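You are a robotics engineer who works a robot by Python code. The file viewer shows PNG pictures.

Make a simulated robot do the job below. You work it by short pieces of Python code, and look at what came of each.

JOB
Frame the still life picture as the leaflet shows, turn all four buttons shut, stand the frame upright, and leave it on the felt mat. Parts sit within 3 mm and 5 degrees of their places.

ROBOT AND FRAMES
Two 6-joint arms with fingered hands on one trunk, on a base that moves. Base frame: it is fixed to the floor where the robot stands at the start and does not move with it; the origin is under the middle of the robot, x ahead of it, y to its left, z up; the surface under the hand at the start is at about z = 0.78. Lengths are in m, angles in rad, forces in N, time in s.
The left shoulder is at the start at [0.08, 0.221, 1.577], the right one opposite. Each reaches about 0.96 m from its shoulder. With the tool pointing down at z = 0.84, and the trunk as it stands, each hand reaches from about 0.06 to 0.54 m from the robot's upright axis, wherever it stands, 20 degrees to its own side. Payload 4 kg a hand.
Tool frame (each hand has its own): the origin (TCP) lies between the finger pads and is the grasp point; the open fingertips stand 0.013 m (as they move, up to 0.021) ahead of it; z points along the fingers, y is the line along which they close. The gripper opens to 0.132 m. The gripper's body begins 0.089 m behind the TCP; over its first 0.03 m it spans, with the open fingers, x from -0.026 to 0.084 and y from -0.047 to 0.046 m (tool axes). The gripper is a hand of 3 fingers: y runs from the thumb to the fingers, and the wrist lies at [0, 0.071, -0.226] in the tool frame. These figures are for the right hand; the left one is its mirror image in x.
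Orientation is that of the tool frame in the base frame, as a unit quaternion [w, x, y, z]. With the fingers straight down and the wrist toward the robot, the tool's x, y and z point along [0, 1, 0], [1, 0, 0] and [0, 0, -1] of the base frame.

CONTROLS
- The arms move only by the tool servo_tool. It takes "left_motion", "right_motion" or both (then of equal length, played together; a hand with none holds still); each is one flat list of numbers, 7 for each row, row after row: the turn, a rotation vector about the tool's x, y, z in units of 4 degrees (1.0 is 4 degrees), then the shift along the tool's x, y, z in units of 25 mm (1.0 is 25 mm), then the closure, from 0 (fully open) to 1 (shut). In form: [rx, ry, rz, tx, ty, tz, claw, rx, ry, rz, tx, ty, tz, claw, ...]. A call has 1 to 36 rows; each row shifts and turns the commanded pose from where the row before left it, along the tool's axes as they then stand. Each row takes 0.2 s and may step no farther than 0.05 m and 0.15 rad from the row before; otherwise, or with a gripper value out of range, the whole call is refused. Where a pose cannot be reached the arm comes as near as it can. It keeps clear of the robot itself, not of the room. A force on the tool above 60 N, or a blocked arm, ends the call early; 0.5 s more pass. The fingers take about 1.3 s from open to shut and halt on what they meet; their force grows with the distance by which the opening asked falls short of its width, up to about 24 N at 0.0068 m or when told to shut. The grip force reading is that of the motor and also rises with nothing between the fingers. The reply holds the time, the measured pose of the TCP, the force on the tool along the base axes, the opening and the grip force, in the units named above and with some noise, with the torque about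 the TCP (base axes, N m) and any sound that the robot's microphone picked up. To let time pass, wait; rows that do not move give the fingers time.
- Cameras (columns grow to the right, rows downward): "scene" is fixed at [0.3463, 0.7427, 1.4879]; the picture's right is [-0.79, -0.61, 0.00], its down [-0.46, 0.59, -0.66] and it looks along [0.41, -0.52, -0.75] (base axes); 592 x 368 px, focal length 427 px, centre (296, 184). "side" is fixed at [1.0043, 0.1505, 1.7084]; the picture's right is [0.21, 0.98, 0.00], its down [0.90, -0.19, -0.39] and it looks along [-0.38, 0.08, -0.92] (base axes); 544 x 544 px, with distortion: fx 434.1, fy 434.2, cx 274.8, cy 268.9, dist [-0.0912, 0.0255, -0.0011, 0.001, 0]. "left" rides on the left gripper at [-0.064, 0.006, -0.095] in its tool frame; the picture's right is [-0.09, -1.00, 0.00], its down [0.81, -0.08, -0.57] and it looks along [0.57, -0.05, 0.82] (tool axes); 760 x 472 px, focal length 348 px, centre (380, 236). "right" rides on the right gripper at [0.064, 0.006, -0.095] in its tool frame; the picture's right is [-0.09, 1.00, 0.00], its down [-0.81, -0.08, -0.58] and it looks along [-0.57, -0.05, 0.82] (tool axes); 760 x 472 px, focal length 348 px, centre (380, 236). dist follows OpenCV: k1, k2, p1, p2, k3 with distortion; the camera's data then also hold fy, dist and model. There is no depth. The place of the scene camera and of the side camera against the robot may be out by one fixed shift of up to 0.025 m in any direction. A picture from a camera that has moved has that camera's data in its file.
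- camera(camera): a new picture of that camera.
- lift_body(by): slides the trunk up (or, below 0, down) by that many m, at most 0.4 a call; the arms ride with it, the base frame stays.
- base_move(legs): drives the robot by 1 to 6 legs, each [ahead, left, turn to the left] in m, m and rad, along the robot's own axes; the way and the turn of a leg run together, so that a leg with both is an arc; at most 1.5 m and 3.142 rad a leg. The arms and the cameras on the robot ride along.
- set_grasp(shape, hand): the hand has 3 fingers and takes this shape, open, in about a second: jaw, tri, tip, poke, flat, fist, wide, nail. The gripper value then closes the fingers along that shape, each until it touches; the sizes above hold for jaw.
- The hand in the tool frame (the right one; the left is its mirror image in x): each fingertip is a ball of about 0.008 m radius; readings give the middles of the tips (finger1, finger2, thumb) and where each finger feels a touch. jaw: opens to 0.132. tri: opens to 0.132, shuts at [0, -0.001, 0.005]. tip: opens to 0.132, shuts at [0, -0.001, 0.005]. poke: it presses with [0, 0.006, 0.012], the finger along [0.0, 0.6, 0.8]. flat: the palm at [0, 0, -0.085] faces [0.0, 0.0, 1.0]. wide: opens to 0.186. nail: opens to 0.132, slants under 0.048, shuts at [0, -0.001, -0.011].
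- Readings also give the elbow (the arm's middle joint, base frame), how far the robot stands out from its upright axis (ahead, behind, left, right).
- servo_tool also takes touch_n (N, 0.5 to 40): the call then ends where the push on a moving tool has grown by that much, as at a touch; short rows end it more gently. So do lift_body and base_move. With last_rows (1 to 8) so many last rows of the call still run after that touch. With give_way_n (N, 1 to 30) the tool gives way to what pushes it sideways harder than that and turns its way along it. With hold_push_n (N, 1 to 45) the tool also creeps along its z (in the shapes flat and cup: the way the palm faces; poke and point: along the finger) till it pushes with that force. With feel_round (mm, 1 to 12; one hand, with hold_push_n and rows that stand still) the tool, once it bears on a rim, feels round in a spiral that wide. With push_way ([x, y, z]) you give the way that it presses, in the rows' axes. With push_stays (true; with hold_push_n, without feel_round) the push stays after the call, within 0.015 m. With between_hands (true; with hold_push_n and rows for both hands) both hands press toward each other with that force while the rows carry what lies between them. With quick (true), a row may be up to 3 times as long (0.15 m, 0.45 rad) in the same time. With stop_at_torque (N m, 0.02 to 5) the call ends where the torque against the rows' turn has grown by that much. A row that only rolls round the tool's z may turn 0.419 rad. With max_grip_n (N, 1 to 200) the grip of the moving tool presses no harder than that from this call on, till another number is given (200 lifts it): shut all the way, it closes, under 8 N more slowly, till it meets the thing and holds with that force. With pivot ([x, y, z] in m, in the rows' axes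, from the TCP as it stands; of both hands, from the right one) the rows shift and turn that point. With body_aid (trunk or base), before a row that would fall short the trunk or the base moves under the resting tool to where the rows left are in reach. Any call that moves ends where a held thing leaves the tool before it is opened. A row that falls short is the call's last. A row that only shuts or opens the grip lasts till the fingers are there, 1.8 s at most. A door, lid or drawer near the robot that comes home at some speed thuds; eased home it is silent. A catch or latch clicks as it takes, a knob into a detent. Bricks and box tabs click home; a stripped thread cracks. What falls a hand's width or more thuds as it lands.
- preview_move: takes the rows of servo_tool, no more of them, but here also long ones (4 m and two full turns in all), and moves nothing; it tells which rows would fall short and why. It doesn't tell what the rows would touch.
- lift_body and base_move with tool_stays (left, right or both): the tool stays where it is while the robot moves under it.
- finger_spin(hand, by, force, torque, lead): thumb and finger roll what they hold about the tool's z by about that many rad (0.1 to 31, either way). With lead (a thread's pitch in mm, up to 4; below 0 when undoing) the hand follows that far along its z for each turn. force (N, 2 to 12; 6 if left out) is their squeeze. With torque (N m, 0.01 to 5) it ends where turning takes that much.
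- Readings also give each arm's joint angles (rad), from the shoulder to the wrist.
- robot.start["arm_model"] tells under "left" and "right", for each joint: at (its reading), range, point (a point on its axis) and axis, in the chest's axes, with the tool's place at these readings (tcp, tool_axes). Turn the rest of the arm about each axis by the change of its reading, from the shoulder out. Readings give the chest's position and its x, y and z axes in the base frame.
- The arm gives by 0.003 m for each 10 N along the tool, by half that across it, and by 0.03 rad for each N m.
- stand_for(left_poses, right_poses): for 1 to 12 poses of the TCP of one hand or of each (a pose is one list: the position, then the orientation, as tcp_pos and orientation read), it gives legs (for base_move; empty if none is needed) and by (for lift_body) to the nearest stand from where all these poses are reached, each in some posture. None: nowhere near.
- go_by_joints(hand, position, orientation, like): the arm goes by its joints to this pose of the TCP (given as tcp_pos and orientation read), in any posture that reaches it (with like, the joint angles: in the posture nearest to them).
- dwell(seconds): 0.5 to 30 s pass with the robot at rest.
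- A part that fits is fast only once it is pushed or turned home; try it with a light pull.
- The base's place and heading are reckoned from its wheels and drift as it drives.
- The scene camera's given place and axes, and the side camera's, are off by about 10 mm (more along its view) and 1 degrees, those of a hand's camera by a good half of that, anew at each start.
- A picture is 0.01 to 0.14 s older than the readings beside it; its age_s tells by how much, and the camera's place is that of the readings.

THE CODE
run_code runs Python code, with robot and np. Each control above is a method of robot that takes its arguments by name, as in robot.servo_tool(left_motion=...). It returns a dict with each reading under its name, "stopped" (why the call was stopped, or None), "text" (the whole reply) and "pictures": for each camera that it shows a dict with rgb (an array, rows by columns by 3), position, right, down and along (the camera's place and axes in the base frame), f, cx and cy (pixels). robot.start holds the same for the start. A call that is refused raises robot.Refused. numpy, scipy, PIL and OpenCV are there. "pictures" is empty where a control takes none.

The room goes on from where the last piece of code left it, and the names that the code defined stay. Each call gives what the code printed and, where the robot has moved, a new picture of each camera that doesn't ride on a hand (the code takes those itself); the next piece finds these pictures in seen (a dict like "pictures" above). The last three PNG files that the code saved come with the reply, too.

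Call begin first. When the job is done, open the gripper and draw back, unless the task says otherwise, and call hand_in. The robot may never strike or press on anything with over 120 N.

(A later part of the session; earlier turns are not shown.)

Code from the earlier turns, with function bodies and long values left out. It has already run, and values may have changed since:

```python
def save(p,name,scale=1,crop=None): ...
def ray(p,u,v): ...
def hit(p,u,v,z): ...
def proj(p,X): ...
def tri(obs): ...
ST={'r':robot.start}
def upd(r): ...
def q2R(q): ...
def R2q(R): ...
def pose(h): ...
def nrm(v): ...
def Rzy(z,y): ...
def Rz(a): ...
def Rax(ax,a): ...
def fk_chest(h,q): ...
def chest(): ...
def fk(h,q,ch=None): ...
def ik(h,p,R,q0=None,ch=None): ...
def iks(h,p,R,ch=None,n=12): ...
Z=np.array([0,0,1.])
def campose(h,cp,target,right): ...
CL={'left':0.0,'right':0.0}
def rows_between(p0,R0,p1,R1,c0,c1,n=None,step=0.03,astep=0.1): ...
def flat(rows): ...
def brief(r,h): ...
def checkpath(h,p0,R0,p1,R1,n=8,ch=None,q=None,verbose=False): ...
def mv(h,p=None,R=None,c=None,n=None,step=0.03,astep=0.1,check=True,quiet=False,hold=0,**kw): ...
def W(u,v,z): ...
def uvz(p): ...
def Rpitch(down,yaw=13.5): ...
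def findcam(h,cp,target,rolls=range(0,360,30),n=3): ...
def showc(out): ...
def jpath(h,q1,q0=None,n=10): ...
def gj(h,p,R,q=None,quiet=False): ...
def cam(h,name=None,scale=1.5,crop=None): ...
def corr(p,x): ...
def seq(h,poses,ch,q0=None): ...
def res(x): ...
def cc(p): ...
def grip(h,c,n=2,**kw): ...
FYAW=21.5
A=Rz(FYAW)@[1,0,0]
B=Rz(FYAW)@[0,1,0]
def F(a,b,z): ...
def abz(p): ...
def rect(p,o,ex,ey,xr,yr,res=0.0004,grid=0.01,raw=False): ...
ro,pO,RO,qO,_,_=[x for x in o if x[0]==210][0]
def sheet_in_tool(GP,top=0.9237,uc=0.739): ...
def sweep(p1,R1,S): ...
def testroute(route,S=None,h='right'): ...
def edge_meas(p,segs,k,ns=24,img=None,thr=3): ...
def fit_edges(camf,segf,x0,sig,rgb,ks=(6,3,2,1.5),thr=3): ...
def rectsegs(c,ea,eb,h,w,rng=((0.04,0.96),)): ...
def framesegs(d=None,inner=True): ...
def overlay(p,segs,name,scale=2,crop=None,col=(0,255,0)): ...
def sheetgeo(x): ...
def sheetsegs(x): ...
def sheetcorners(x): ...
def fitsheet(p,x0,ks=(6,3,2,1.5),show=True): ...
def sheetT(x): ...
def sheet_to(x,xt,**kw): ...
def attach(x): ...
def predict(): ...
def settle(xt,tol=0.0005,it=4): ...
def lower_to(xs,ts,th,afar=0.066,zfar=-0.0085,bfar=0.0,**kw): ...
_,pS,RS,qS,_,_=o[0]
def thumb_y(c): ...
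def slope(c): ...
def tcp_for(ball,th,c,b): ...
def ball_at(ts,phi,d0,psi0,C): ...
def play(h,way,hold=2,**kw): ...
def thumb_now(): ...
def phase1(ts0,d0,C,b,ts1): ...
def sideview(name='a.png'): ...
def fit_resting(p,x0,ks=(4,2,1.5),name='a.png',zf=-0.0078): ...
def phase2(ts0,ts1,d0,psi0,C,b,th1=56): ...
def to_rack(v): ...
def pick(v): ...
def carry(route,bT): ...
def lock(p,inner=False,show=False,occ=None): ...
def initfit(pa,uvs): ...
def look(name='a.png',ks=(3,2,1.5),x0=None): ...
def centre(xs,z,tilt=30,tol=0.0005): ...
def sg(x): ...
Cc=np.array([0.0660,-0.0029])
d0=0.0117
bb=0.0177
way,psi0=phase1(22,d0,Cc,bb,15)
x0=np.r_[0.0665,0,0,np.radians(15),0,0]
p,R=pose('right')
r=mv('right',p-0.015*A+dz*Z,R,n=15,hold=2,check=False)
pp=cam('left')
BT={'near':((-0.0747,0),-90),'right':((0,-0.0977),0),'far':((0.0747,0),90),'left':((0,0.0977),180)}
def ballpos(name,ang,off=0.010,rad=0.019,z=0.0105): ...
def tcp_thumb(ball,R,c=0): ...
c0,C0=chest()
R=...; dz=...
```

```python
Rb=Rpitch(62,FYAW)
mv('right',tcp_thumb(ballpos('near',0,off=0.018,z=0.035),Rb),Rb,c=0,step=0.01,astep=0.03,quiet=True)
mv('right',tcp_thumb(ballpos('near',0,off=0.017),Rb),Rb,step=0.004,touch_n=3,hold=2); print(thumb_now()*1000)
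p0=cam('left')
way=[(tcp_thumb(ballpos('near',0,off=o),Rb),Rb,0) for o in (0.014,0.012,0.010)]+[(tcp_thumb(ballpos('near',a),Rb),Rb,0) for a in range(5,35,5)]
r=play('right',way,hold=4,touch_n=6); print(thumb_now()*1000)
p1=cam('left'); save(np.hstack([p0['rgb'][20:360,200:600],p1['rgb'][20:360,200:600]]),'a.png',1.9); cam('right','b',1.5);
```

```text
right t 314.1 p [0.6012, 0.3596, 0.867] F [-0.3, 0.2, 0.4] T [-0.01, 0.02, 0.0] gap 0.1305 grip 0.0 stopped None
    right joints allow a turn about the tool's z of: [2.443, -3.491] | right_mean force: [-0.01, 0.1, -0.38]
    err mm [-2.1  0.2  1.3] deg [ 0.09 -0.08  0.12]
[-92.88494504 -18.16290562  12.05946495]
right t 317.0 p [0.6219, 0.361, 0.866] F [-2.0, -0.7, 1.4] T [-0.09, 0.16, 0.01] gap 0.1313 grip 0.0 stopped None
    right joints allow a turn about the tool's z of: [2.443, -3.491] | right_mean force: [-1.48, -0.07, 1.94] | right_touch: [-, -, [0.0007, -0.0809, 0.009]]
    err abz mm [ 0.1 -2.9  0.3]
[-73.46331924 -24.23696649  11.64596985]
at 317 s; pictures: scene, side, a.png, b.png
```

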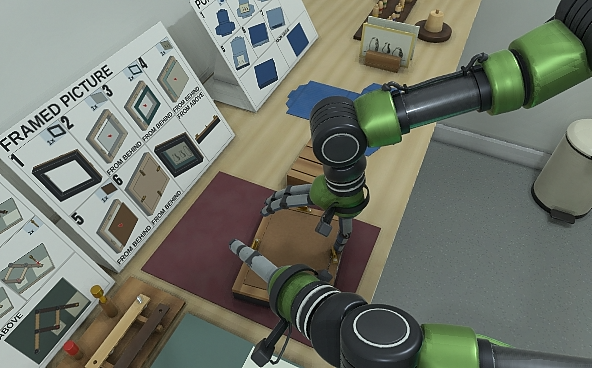

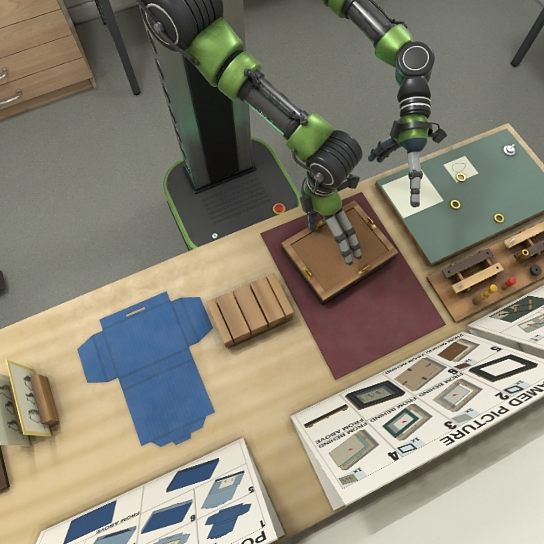

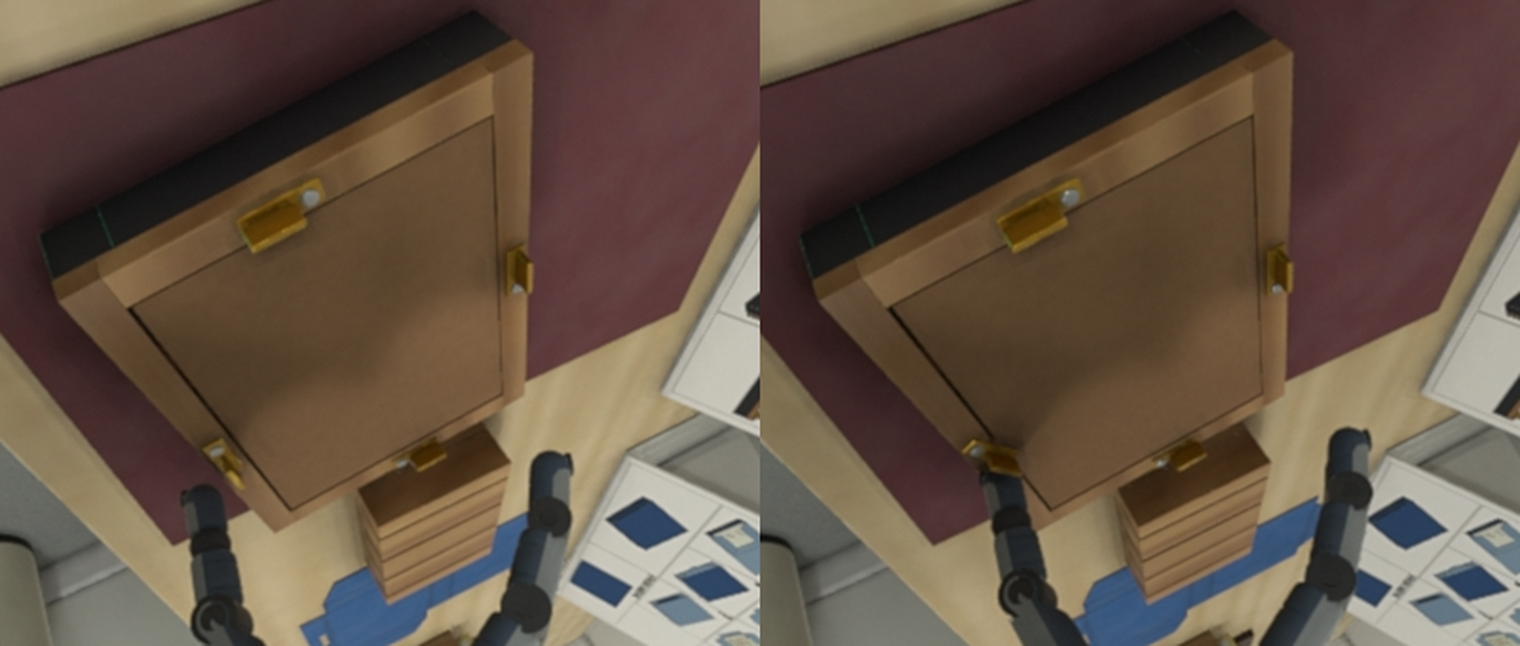

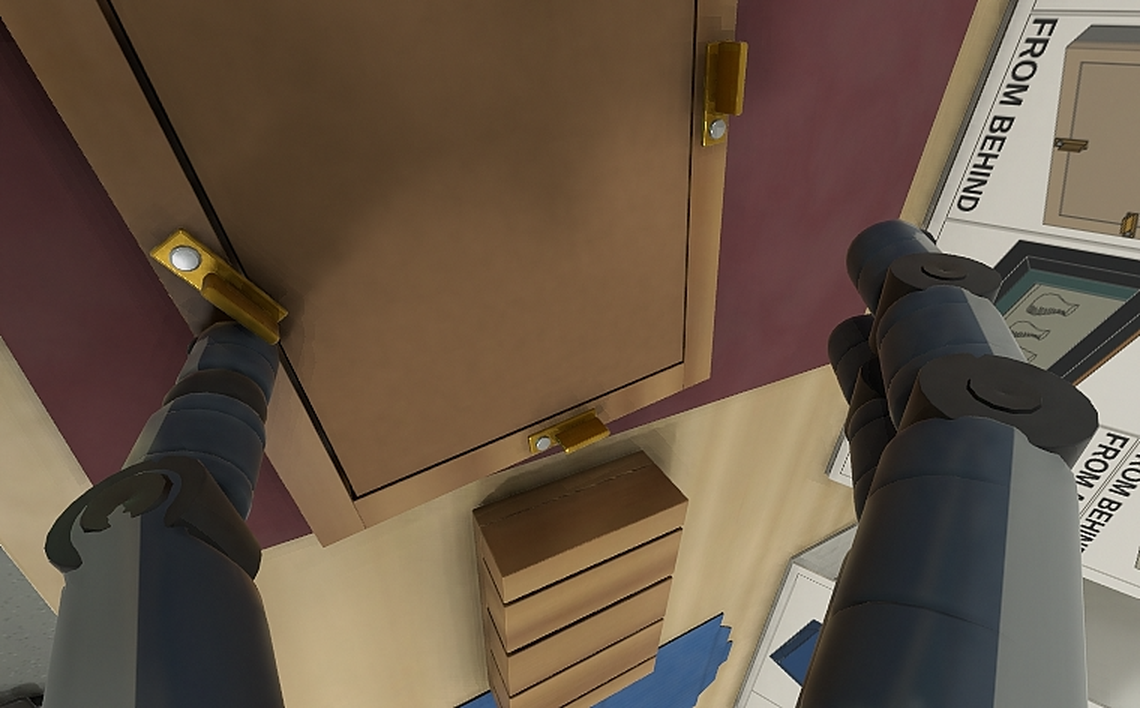

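```python
ZB=0.0125
def arc(h,name,a0,a1,R,z=ZB,step=5,**kw):
    n=max(1,int(np.ceil(abs(a1-a0)/step)))
    way=[(tcp_thumb(ballpos(name,a,z=z,**kw),R),R,0) for a in np.linspace(a0,a1,n+1)[1:]]
    return play(h,way,hold=3,touch_n=6)
def ballnow(h):
    p,R=pose(h); return abz(p+R@np.array(ST['r'][h+'_fingertips'][2]))*1000
def btnview(p,names=BT,z=0.002):
    ims=[]
    for n in names:
        (a,b),f0=BT[n]; f=np.radians(f0+90); e=np.cos(f)*A+np.sin(f)*B
        ims.append(rect(p,F(a,b,z),np.cross(e,Z),e,(-0.03,0.03),(-0.015,0.04),res=0.00016,grid=0.005))
    return np.hstack(ims)
r=arc('right','near',30,82,Rb); print(ballnow('right'))
ST['occ']=None
pr=cam('right','b',1.5); save(btnview(cc(pr),['near','right']),'a.png',1.5)
```

```text
right t 320.0 p [0.6333, 0.3797, 0.8667] F [0.5, -0.4, 0.8] T [-0.06, 0.05, 0.05] gap 0.1313 grip 0.0 stopped None
    right joints allow a turn about the tool's z of: [2.443, -3.491] | right_mean force: [-0.07, -0.87, 0.26] | right_touch: [-, -, [0.0082, -0.074, 0.0039]]
    err abz mm [ 0.9  1.4 -1. ]
[-55.10505572 -11.36934631  11.14551911]
at 320 s; pictures: scene, side, b.png, a.png
```

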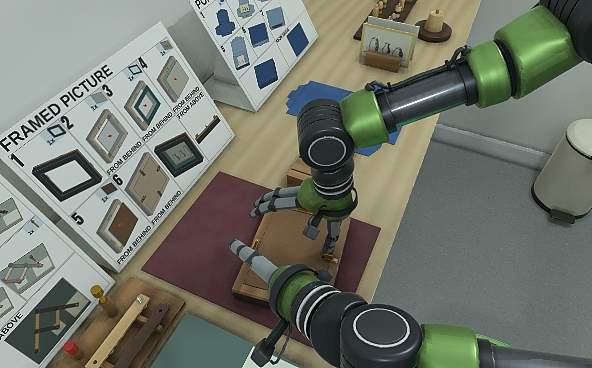

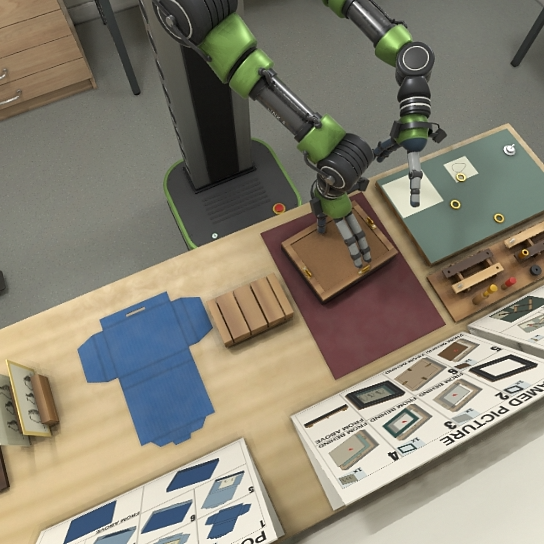

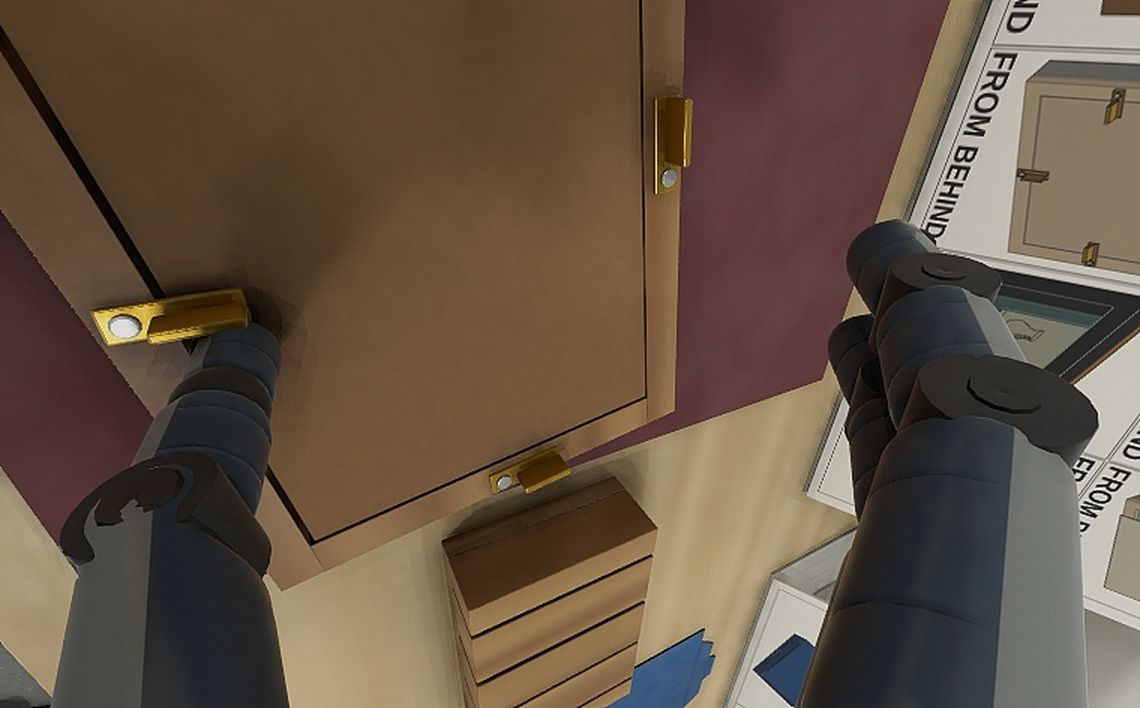

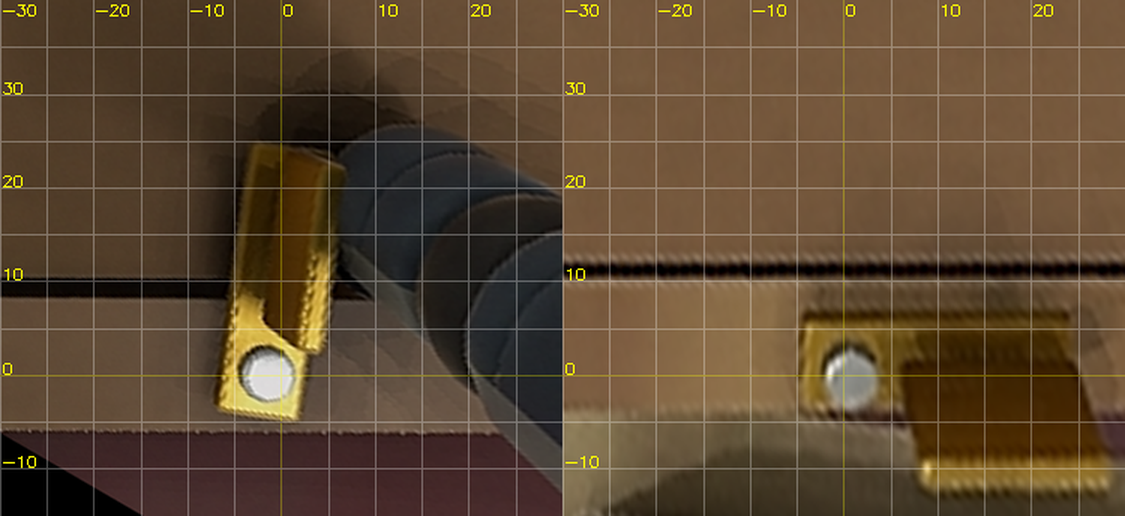

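```python
p,R=pose('right'); mv('right',p+0.0020*B,R,n=3,hold=3,check=False); print(ballnow('right'))
pr=cam('right'); save(btnview(cc(pr),['near']),'a.png',2)
```

```text
right t 321.3 p [0.6332, 0.3806, 0.8661] F [1.2, -0.7, 0.4] T [-0.05, -0.03, 0.09] gap 0.1311 grip 0.0 stopped None
    right joints allow a turn about the tool's z of: [2.443, -1.396] | right_mean force: [0.63, -0.81, -0.13] | right_touch: [-, -, [0.0074, -0.0767, 0.004]]
    err mm [ 0.6 -1.  -0.6] deg [0. 0. 0.]
[-55.81590617  -9.4969765   10.83749588]
at 321 s; pictures: scene, side, a.png
```

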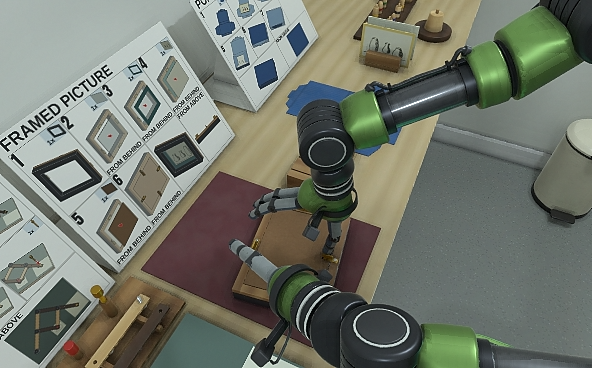

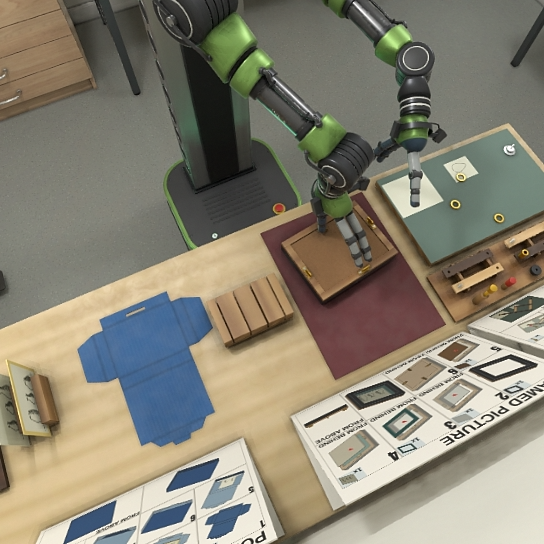

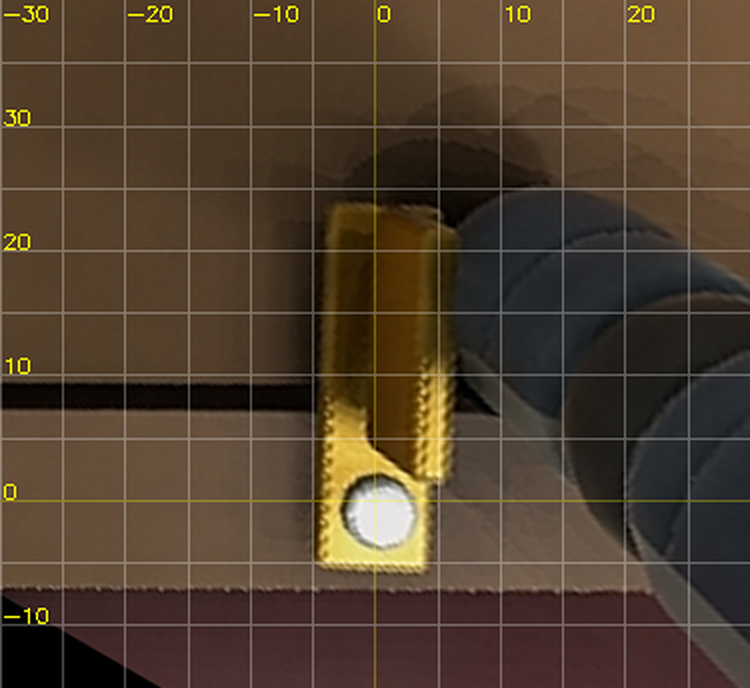

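```python
p,R=pose('right'); mv('right',p-0.005*B,R,n=2,quiet=True,check=False); mv('right',p-0.005*B+0.03*Z,R,step=0.01,quiet=True)
Rb=Rpitch(60,FYAW)
mv('right',tcp_thumb(ballpos('right',0,off=0.018,z=0.04),Rpitch(52,FYAW)),Rpitch(52,FYAW),step=0.02,quiet=True)
r=upd(robot.lift_body(by=-0.12,tool_stays='both')); print(r['chest position'],r['stopped'],r['right_joint angles'],r['left_joint angles'])
mv('right',tcp_thumb(ballpos('right',0,off=0.018,z=0.03),Rb),Rb,step=0.01,astep=0.04,quiet=True)
mv('right',tcp_thumb(ballpos('right',0,off=0.017,z=ZB),Rb),Rb,step=0.004,touch_n=3,hold=2); print(ballnow('right'))
way=[(tcp_thumb(ballpos('right',0,off=o,z=ZB),Rb),Rb,0) for o in (0.014,0.012,0.010)]+[(tcp_thumb(ballpos('right',a,z=ZB),Rb),Rb,0) for a in range(5,80,5)]
r=play('right',way,hold=3,touch_n=6); print(ballnow('right'))
pr=cam('right','b',1.5); save(btnview(cc(pr),['right']),'a.png',2)
```

```text
[0.0576, 0.1872, 1.4333] None [-0.298, 0.476, 0.0, 1.241, 0.0, -1.749, 0.169] [0.206, -0.117, 0.0, 1.88, 0.846, -0.867, 2.498]
right t 330.5 p [0.7387, 0.3108, 0.8691] F [-0.1, -0.1, 0.2] T [0.01, -0.01, 0.03] gap 0.1315 grip 0.1 stopped None
    right joints allow a turn about the tool's z of: [2.618, -3.142] | right_mean force: [-0.65, -0.05, 0.03]
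    err mm [-1.4  0.4 -0.8] deg [ 0.15 -0.06 -0.3 ]
[  18.23065126 -112.75730332   11.51868881]
right t 334.9 p [0.7259, 0.3376, 0.8699] F [1.0, -0.5, 0.1] T [0.03, 0.0, 0.01] gap 0.1316 grip 0.0 stopped None
    right joints allow a turn about the tool's z of: [2.618, -3.142] | right_mean force: [0.71, -0.12, 0.41] | right_touch: [-, -, [0.0049, -0.0839, 0.0008]]
    err abz mm [ 1.2 -2.3  0. ]
[ 14.83643983 -84.78378569  12.49189913]
at 335 s; pictures: scene, side, b.png, a.png
```

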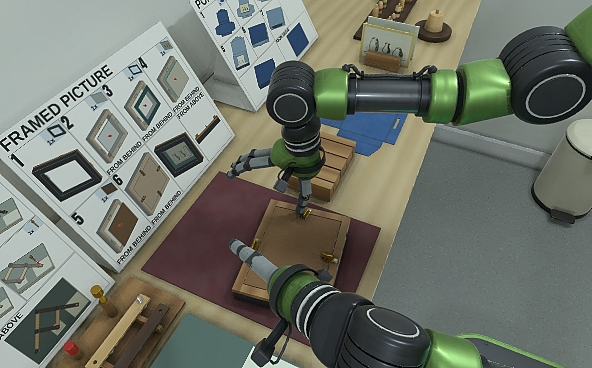

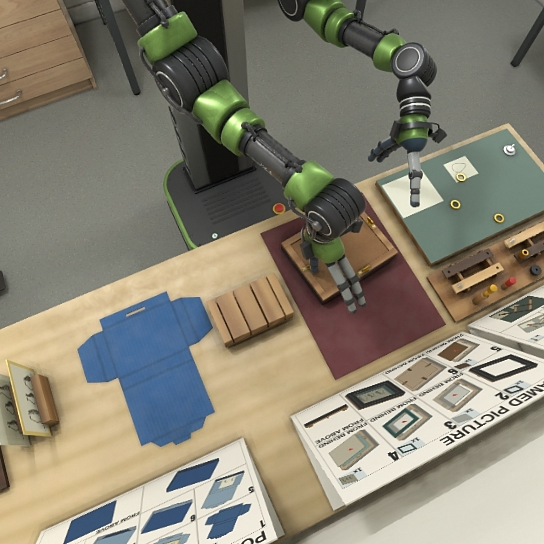

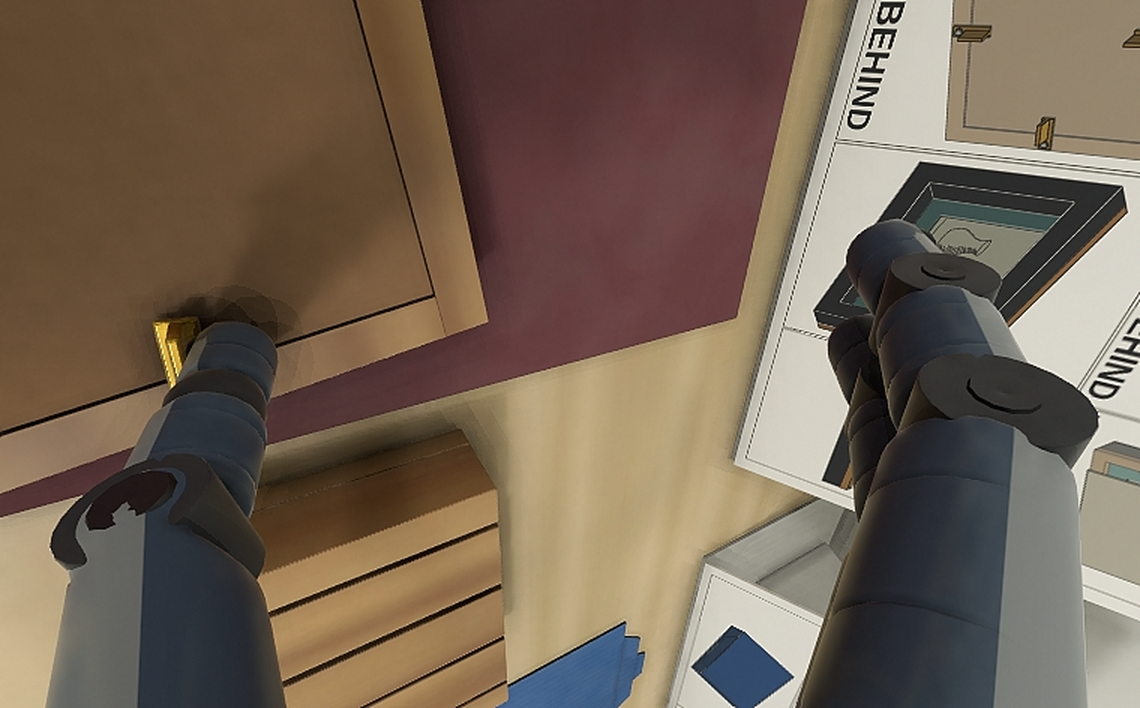

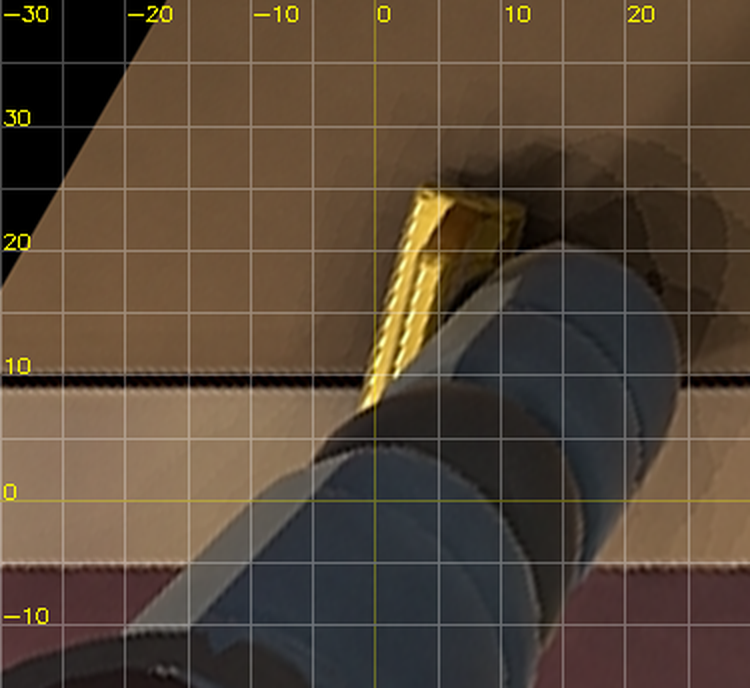

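```python
p,R=pose('right'); mv('right',p-0.0028*A+0.0035*B-0.001*Z,R,n=5,hold=3,check=False); print(ballnow('right'))
pr=cam('right'); pl_=cam('left'); save(np.hstack([btnview(cc(pr),['right']),btnview(cc(pl_),['right'])]),'a.png',2)
```

```text
right t 336.6 p [0.7201, 0.3412, 0.8684] F [0.2, 0.2, 0.1] T [0.02, -0.03, -0.01] gap 0.1311 grip 0.2 stopped None
    right joints allow a turn about the tool's z of: [2.618, -3.142] | right_mean force: [0.25, 0.19, 0.4] | right_touch: [-, -, [-0.0002, -0.0821, -0.0009]]
    err mm [-1.9  1.4 -0.5] deg [0.06 0.09 0.02]
[ 10.93055033 -79.06852378  12.1017208 ]
at 337 s; pictures: scene, side, a.png
```

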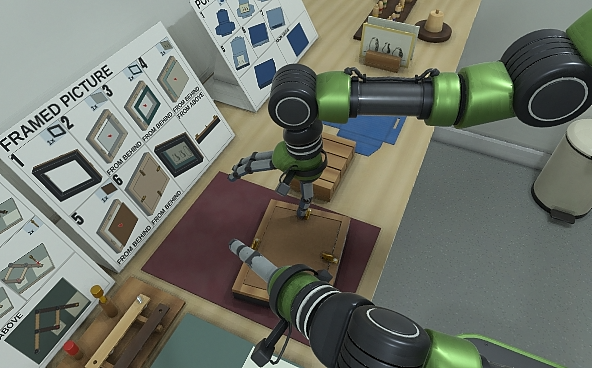

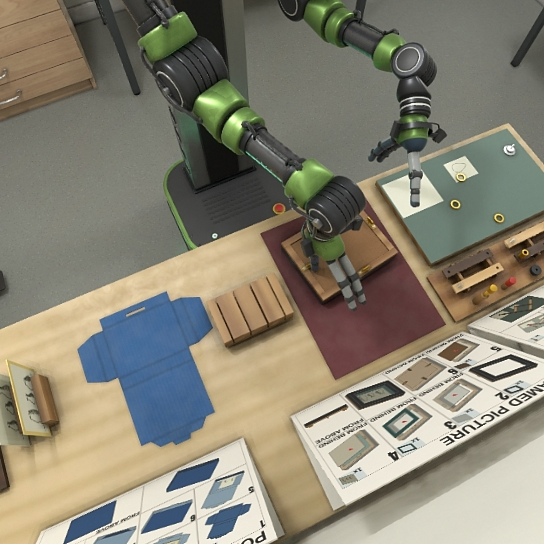

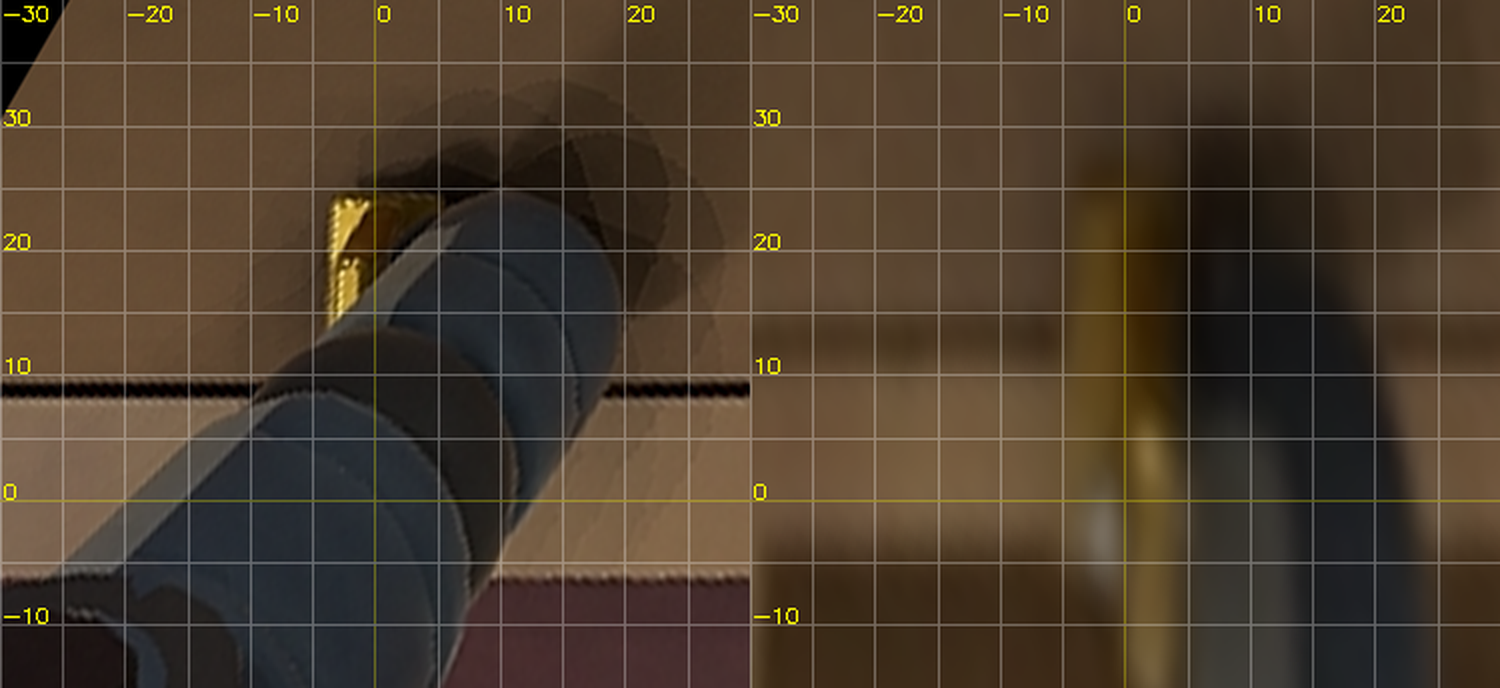

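```python
p,R=pose('right'); mv('right',p+0.005*A,R,n=2,quiet=True,check=False); mv('right',p+0.005*A+0.03*Z,R,step=0.01,quiet=True)
mv('left',F(0.04,0.36,0.16),RO,quiet=True)
Rb=Rpitch(60,FYAW)
mv('right',tcp_thumb(ballpos('left',0,off=0.018,z=0.04),Rb),Rb,step=0.02,quiet=True)
mv('right',tcp_thumb(ballpos('left',0,off=0.017,z=ZB),Rb),Rb,step=0.004,touch_n=3,hold=2); print(ballnow('right'))
way=[(tcp_thumb(ballpos('left',0,off=o,z=ZB),Rb),Rb,0) for o in (0.014,0.012,0.010)]+[(tcp_thumb(ballpos('left',a,z=ZB),Rb),Rb,0) for a in range(5,85,5)]
r=play('right',way,hold=3,touch_n=6); print(ballnow('right'))
pr=cam('right','b',1.5); save(btnview(cc(pr),['left']),'a.png',2)
```

```text
right t 346.3 p [0.619, 0.5077, 0.8698] F [-0.2, -0.7, -0.7] T [0.02, 0.0, 0.04] gap 0.1311 grip 0.0 stopped None
    right joints allow a turn about the tool's z of: [2.443, -0.349] | right_mean force: [-0.05, 0.72, 0.11]
    err mm [-1.6 -2.2 -0.1] deg [-0.19 -0.07  0.04]
[-21.72660326 112.90688155  12.89172502]
right t 350.9 p [0.6386, 0.4817, 0.8686] F [-1.0, 0.0, 0.0] T [0.01, 0.02, -0.03] gap 0.1314 grip 0.1 stopped None
    right joints allow a turn about the tool's z of: [2.269, -3.491] | right_mean force: [-0.9, 0.39, -0.11] | right_touch: [-, -, [-0.002, -0.0684, 0.0082]]
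    err abz mm [ 0.5  1.1 -1.3]
[-13.41054297  82.3640286   12.31292658]
at 351 s; pictures: scene, side, b.png, a.png
```

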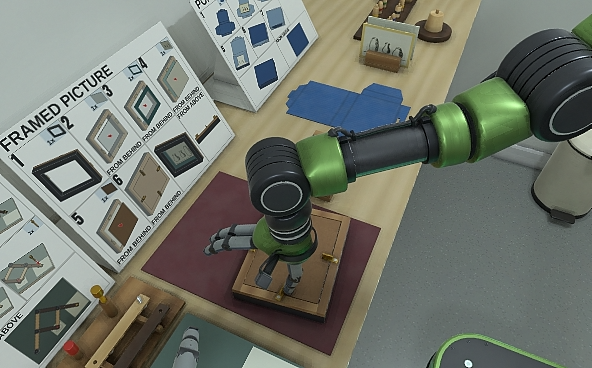

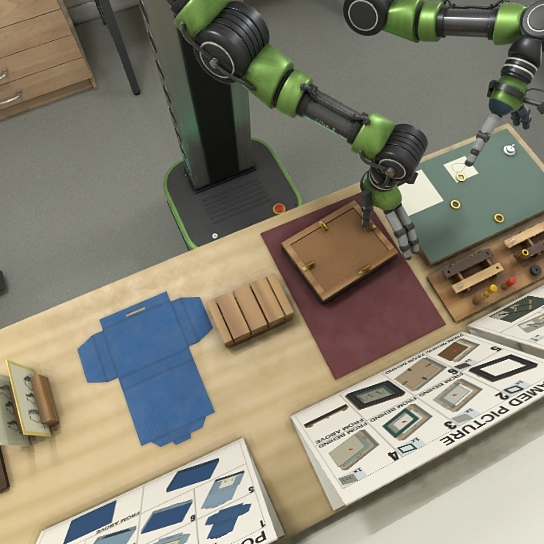

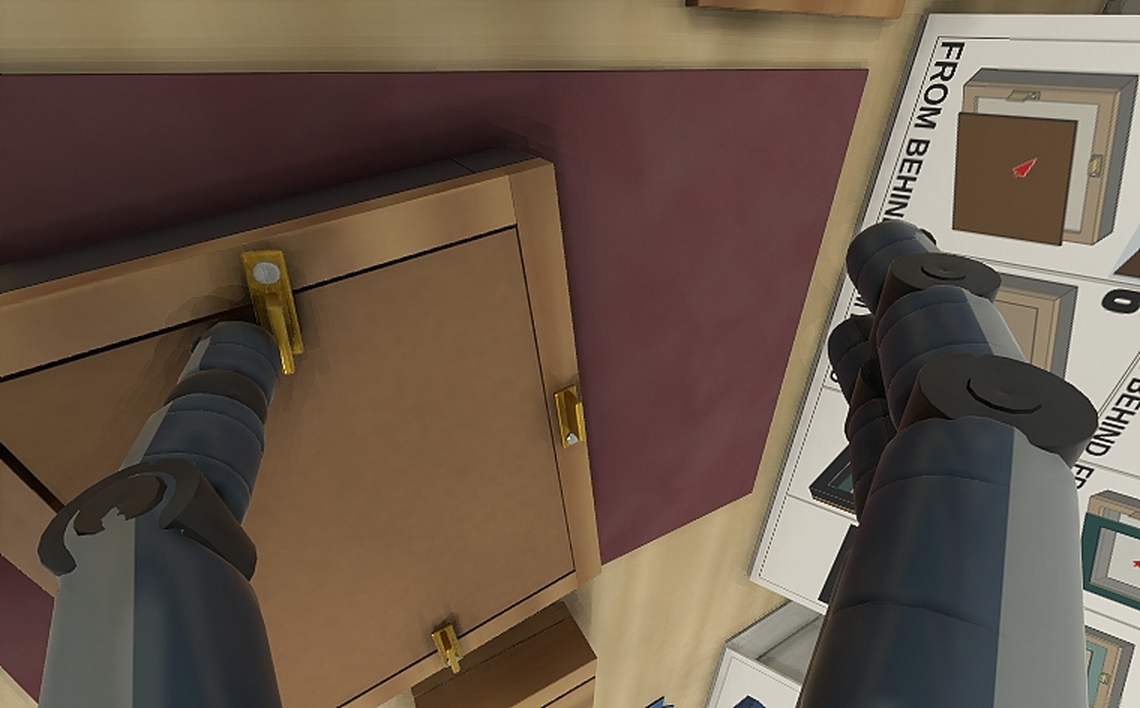

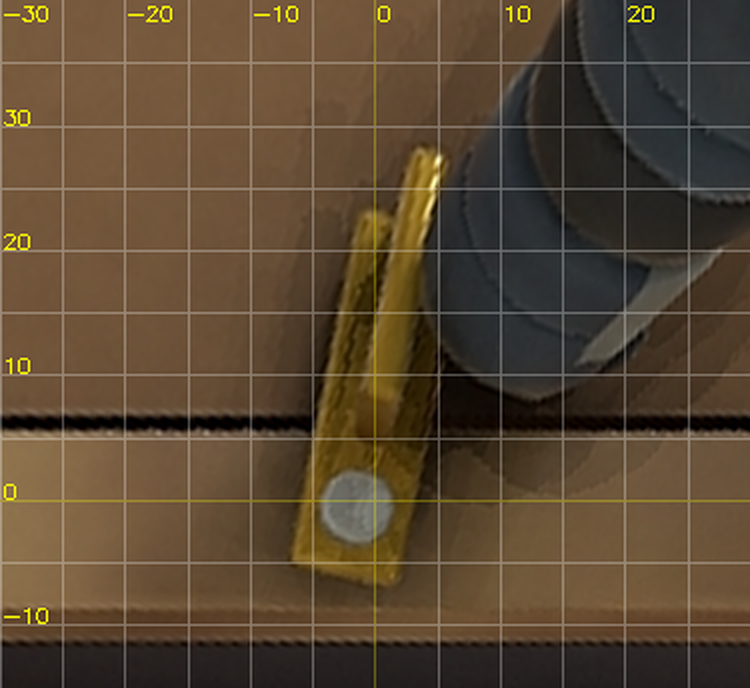

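```python
p,R=pose('right'); mv('right',p+0.0028*A-0.0018*B,R,n=5,hold=3,check=False); print(ballnow('right'))
pr=cam('right'); save(btnview(cc(pr),['left','right']),'a.png',2)
```

```text
right t 352.9 p [0.6417, 0.4816, 0.8694] F [-0.3, -0.4, -0.5] T [0.01, 0.02, 0.0] gap 0.1306 grip 0.0 stopped None
    right joints allow a turn about the tool's z of: [2.269, -3.491] | right_mean force: [-1.17, 0.41, -0.43] | right_touch: [-, -, [-0.0003, -0.0683, 0.0087]]
    err mm [-0.2  0.5  0.8] deg [ 0.17 -0.15  0.12]
[-10.42377872  81.06630101  12.89044558]
at 353 s; pictures: scene, side, a.png
```

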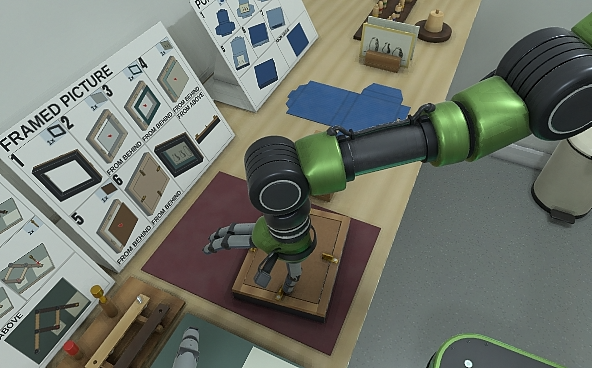

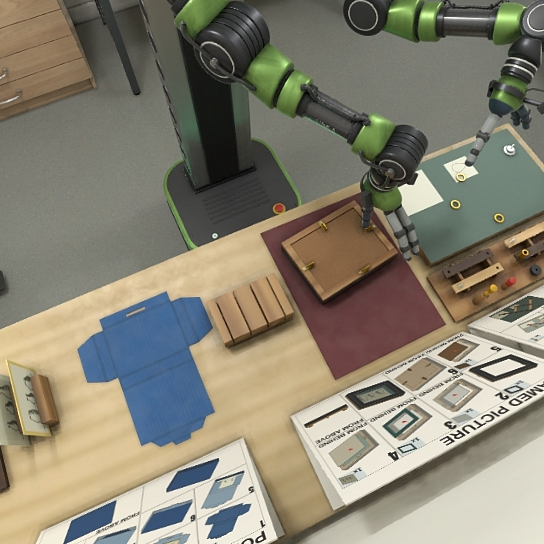

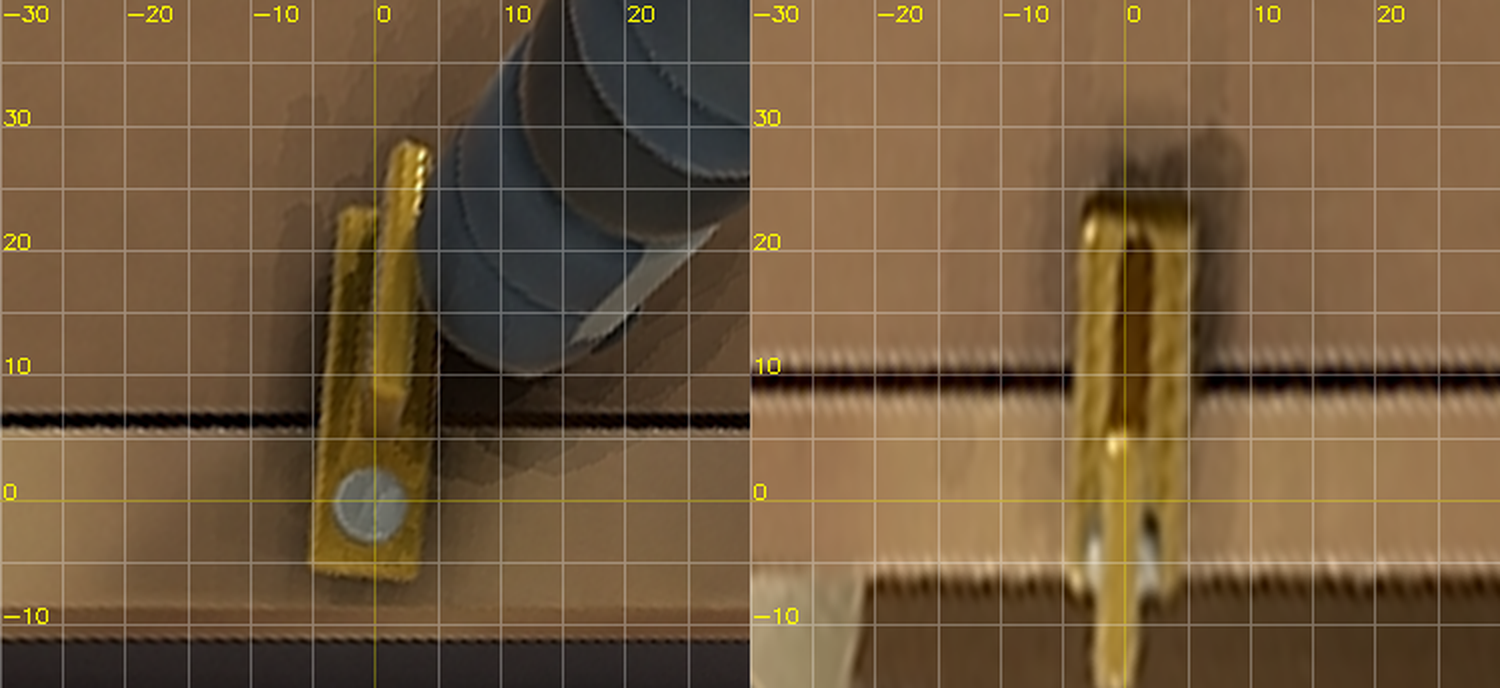

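```python
p,R=pose('right'); mv('right',p+0.0015*A-0.0005*Z,R,n=3,hold=3,check=False); print(ballnow('right'))
pr=cam('right'); save(btnview(cc(pr),['left']),'a.png',2)
```

```text
right t 354.1 p [0.6437, 0.4819, 0.8674] F [-1.4, -0.9, 0.6] T [-0.03, 0.09, -0.02] gap 0.1315 grip 0.1 stopped None
    right joints allow a turn about the tool's z of: [2.269, -3.491] | right_mean force: [-1.17, -0.6, 0.02] | right_touch: [-, -, [-0.0003, -0.069, 0.0077]]
    err mm [ 0.6 -0.2 -1.5] deg [-0.01  0.18 -0.08]
[-8.27724917 81.14749358  9.7543823 ]
at 354 s; pictures: scene, side, a.png
```

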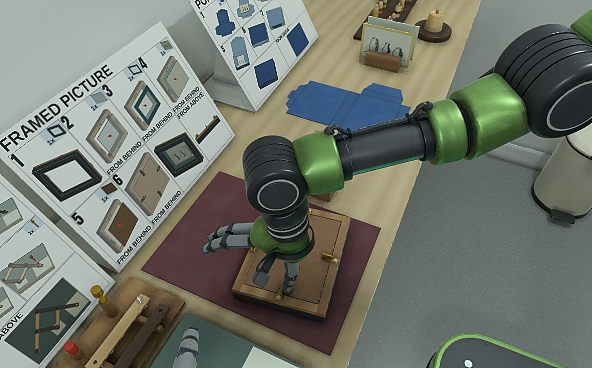

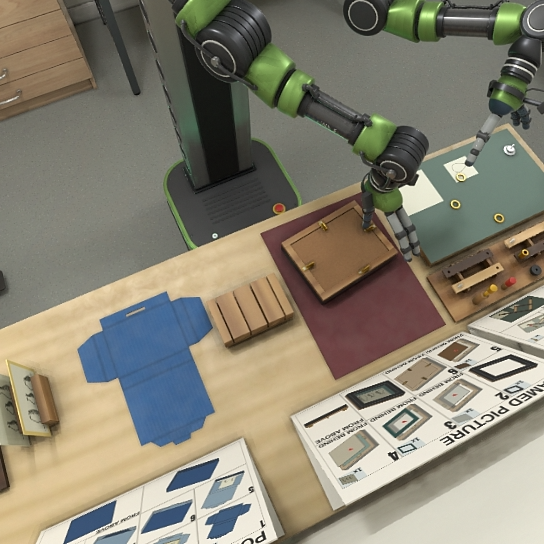

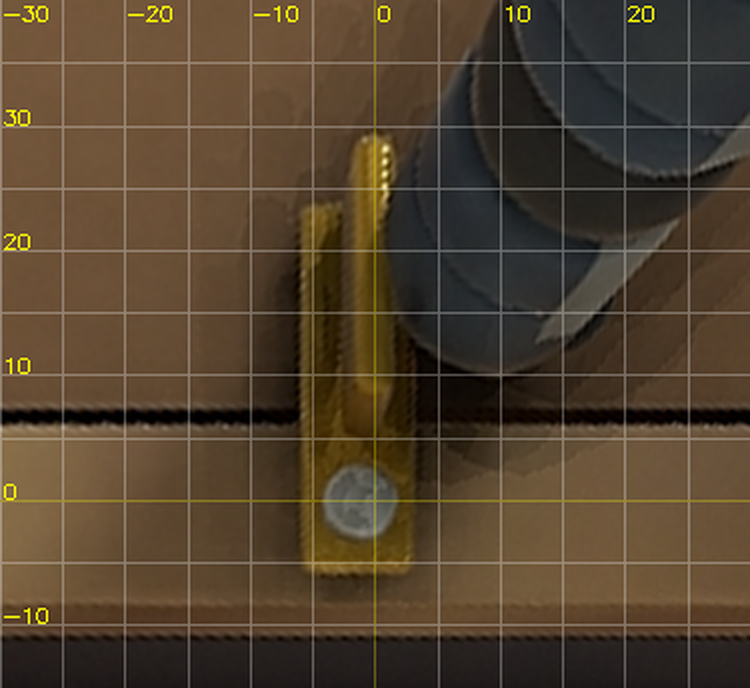

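```python
p,R=pose('right'); mv('right',p-0.005*A+0.001*Z,R,n=2,quiet=True,check=False); mv('right',p-0.005*A+0.05*Z,R,step=0.01,quiet=True)
mv('right',W(0.68,-0.15,0.97),Rpitch(40,FYAW))
upd(robot.set_grasp(shape='jaw',hand='left')); CL['left']=0
RL=Rpitch(60,-55)
p1=tcp_thumb(ballpos('far',0,off=0.018,z=0.06),RL)
print(checkpath('left',*pose('left'),p1,RL,verbose=True))
```

```text
right t 360.9 p [0.7002, 0.0136, 0.9714] F [0.7, 1.4, 0.1] T [0.02, 0.03, 0.0] gap 0.1315 grip 0.1 stopped None
    right joints allow a turn about the tool's z of: [3.491, -2.269]
    err mm [4.  0.7 1.4] deg [ 0.2  -0.03  0.08]
[ 0.49  0.36  0.    1.54  0.89 -1.89  1.11] 0.0
[ 0.39  0.38  0.    1.49  0.81 -1.98  0.81] 0.0
[ 0.29  0.4   0.    1.44  0.69 -2.01  0.49] 0.0078
[ 0.18  0.44  0.    1.36  0.53 -2.01  0.17] 0.0128
[ 0.08  0.51  0.    1.24  0.35 -2.01 -0.16] 0.0075
[-0.03  0.59  0.    1.12  0.17 -1.96 -0.46] 0.0
[-0.13  0.68  0.    0.96  0.   -1.83 -0.74] 0.0
[-0.23  0.79  0.    0.75 -0.14 -1.64 -0.98] 0.0
(np.float64(0.012788387252200233), np.float64(0.32857574802690204), array([-0.2329136 ,  0.78720548,  0.        ,  0.75307856, -0.14433808,
       -1.64010669, -0.97753627]))
at 362 s; pictures: scene, side
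```

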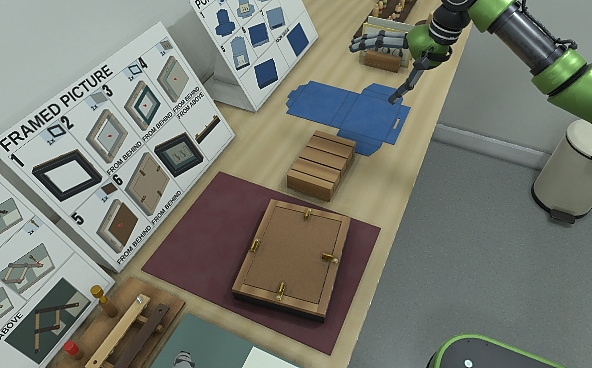

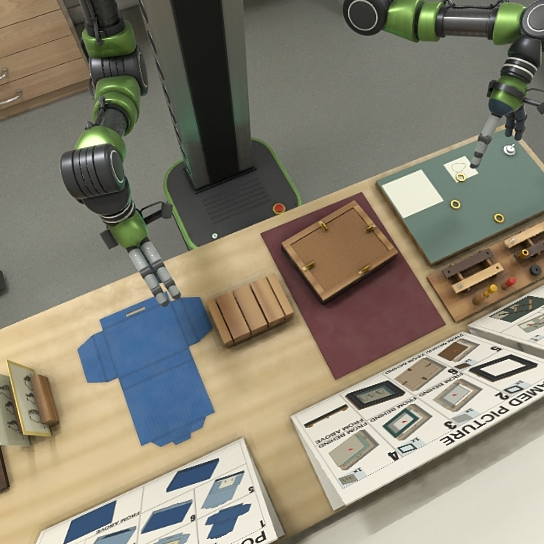

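```python
mv('left',F(0.09,0.10,0.13),RO,quiet=True)
pp=cam('left'); ST['occ']=None; pl=lock(pp,show=True)
mv('left',p1,RL,step=0.02,quiet=True)
mv('left',tcp_thumb(ballpos('far',0,off=0.018,z=0.025),RL),RL,step=0.01,hold=2); print(ballnow('left'))
mv('left',tcp_thumb(ballpos('far',0,off=0.017,z=ZB),RL),RL,step=0.004,touch_n=3,hold=2); print(ballnow('left'))
cam('left','b',1.5);
```

```text
lock [ 0.4 -0.9  0.2] [0.02 0.02 0.06] [(11, -0.03, 0.07), (6, 0.01, 0.1), (10, 0.0, 0.06), (12, 0.01, 0.17)]
left t 372.7 p [0.7372, 0.3857, 0.8823] F [0.7, -1.2, -0.1] T [0.01, 0.02, -0.04] gap 0.1323 grip 0.1 stopped None
    left joints allow a turn about the tool's z of: [1.92, -0.349] | left_mean force: [-0.16, 0.1, -0.22]
    err mm [ 0.1 -1.2 -0.1] deg [0.18 0.08 0.19]
[93.1613203  17.22673833 25.54179688]
left t 374.1 p [0.7365, 0.3875, 0.8681] F [-1.0, 0.3, -0.3] T [-0.02, -0.03, 0.0] gap 0.1323 grip 0.0 stopped None
    left joints allow a turn about the tool's z of: [1.92, -0.175] | left_mean force: [0.07, 0.01, -0.37]
    err mm [ 0.4  1.  -1.8] deg [-0.07 -0.12 -0.29]
[93.75041816 19.05337582 10.9898401 ]
at 374 s; pictures: scene, side, b.png
```

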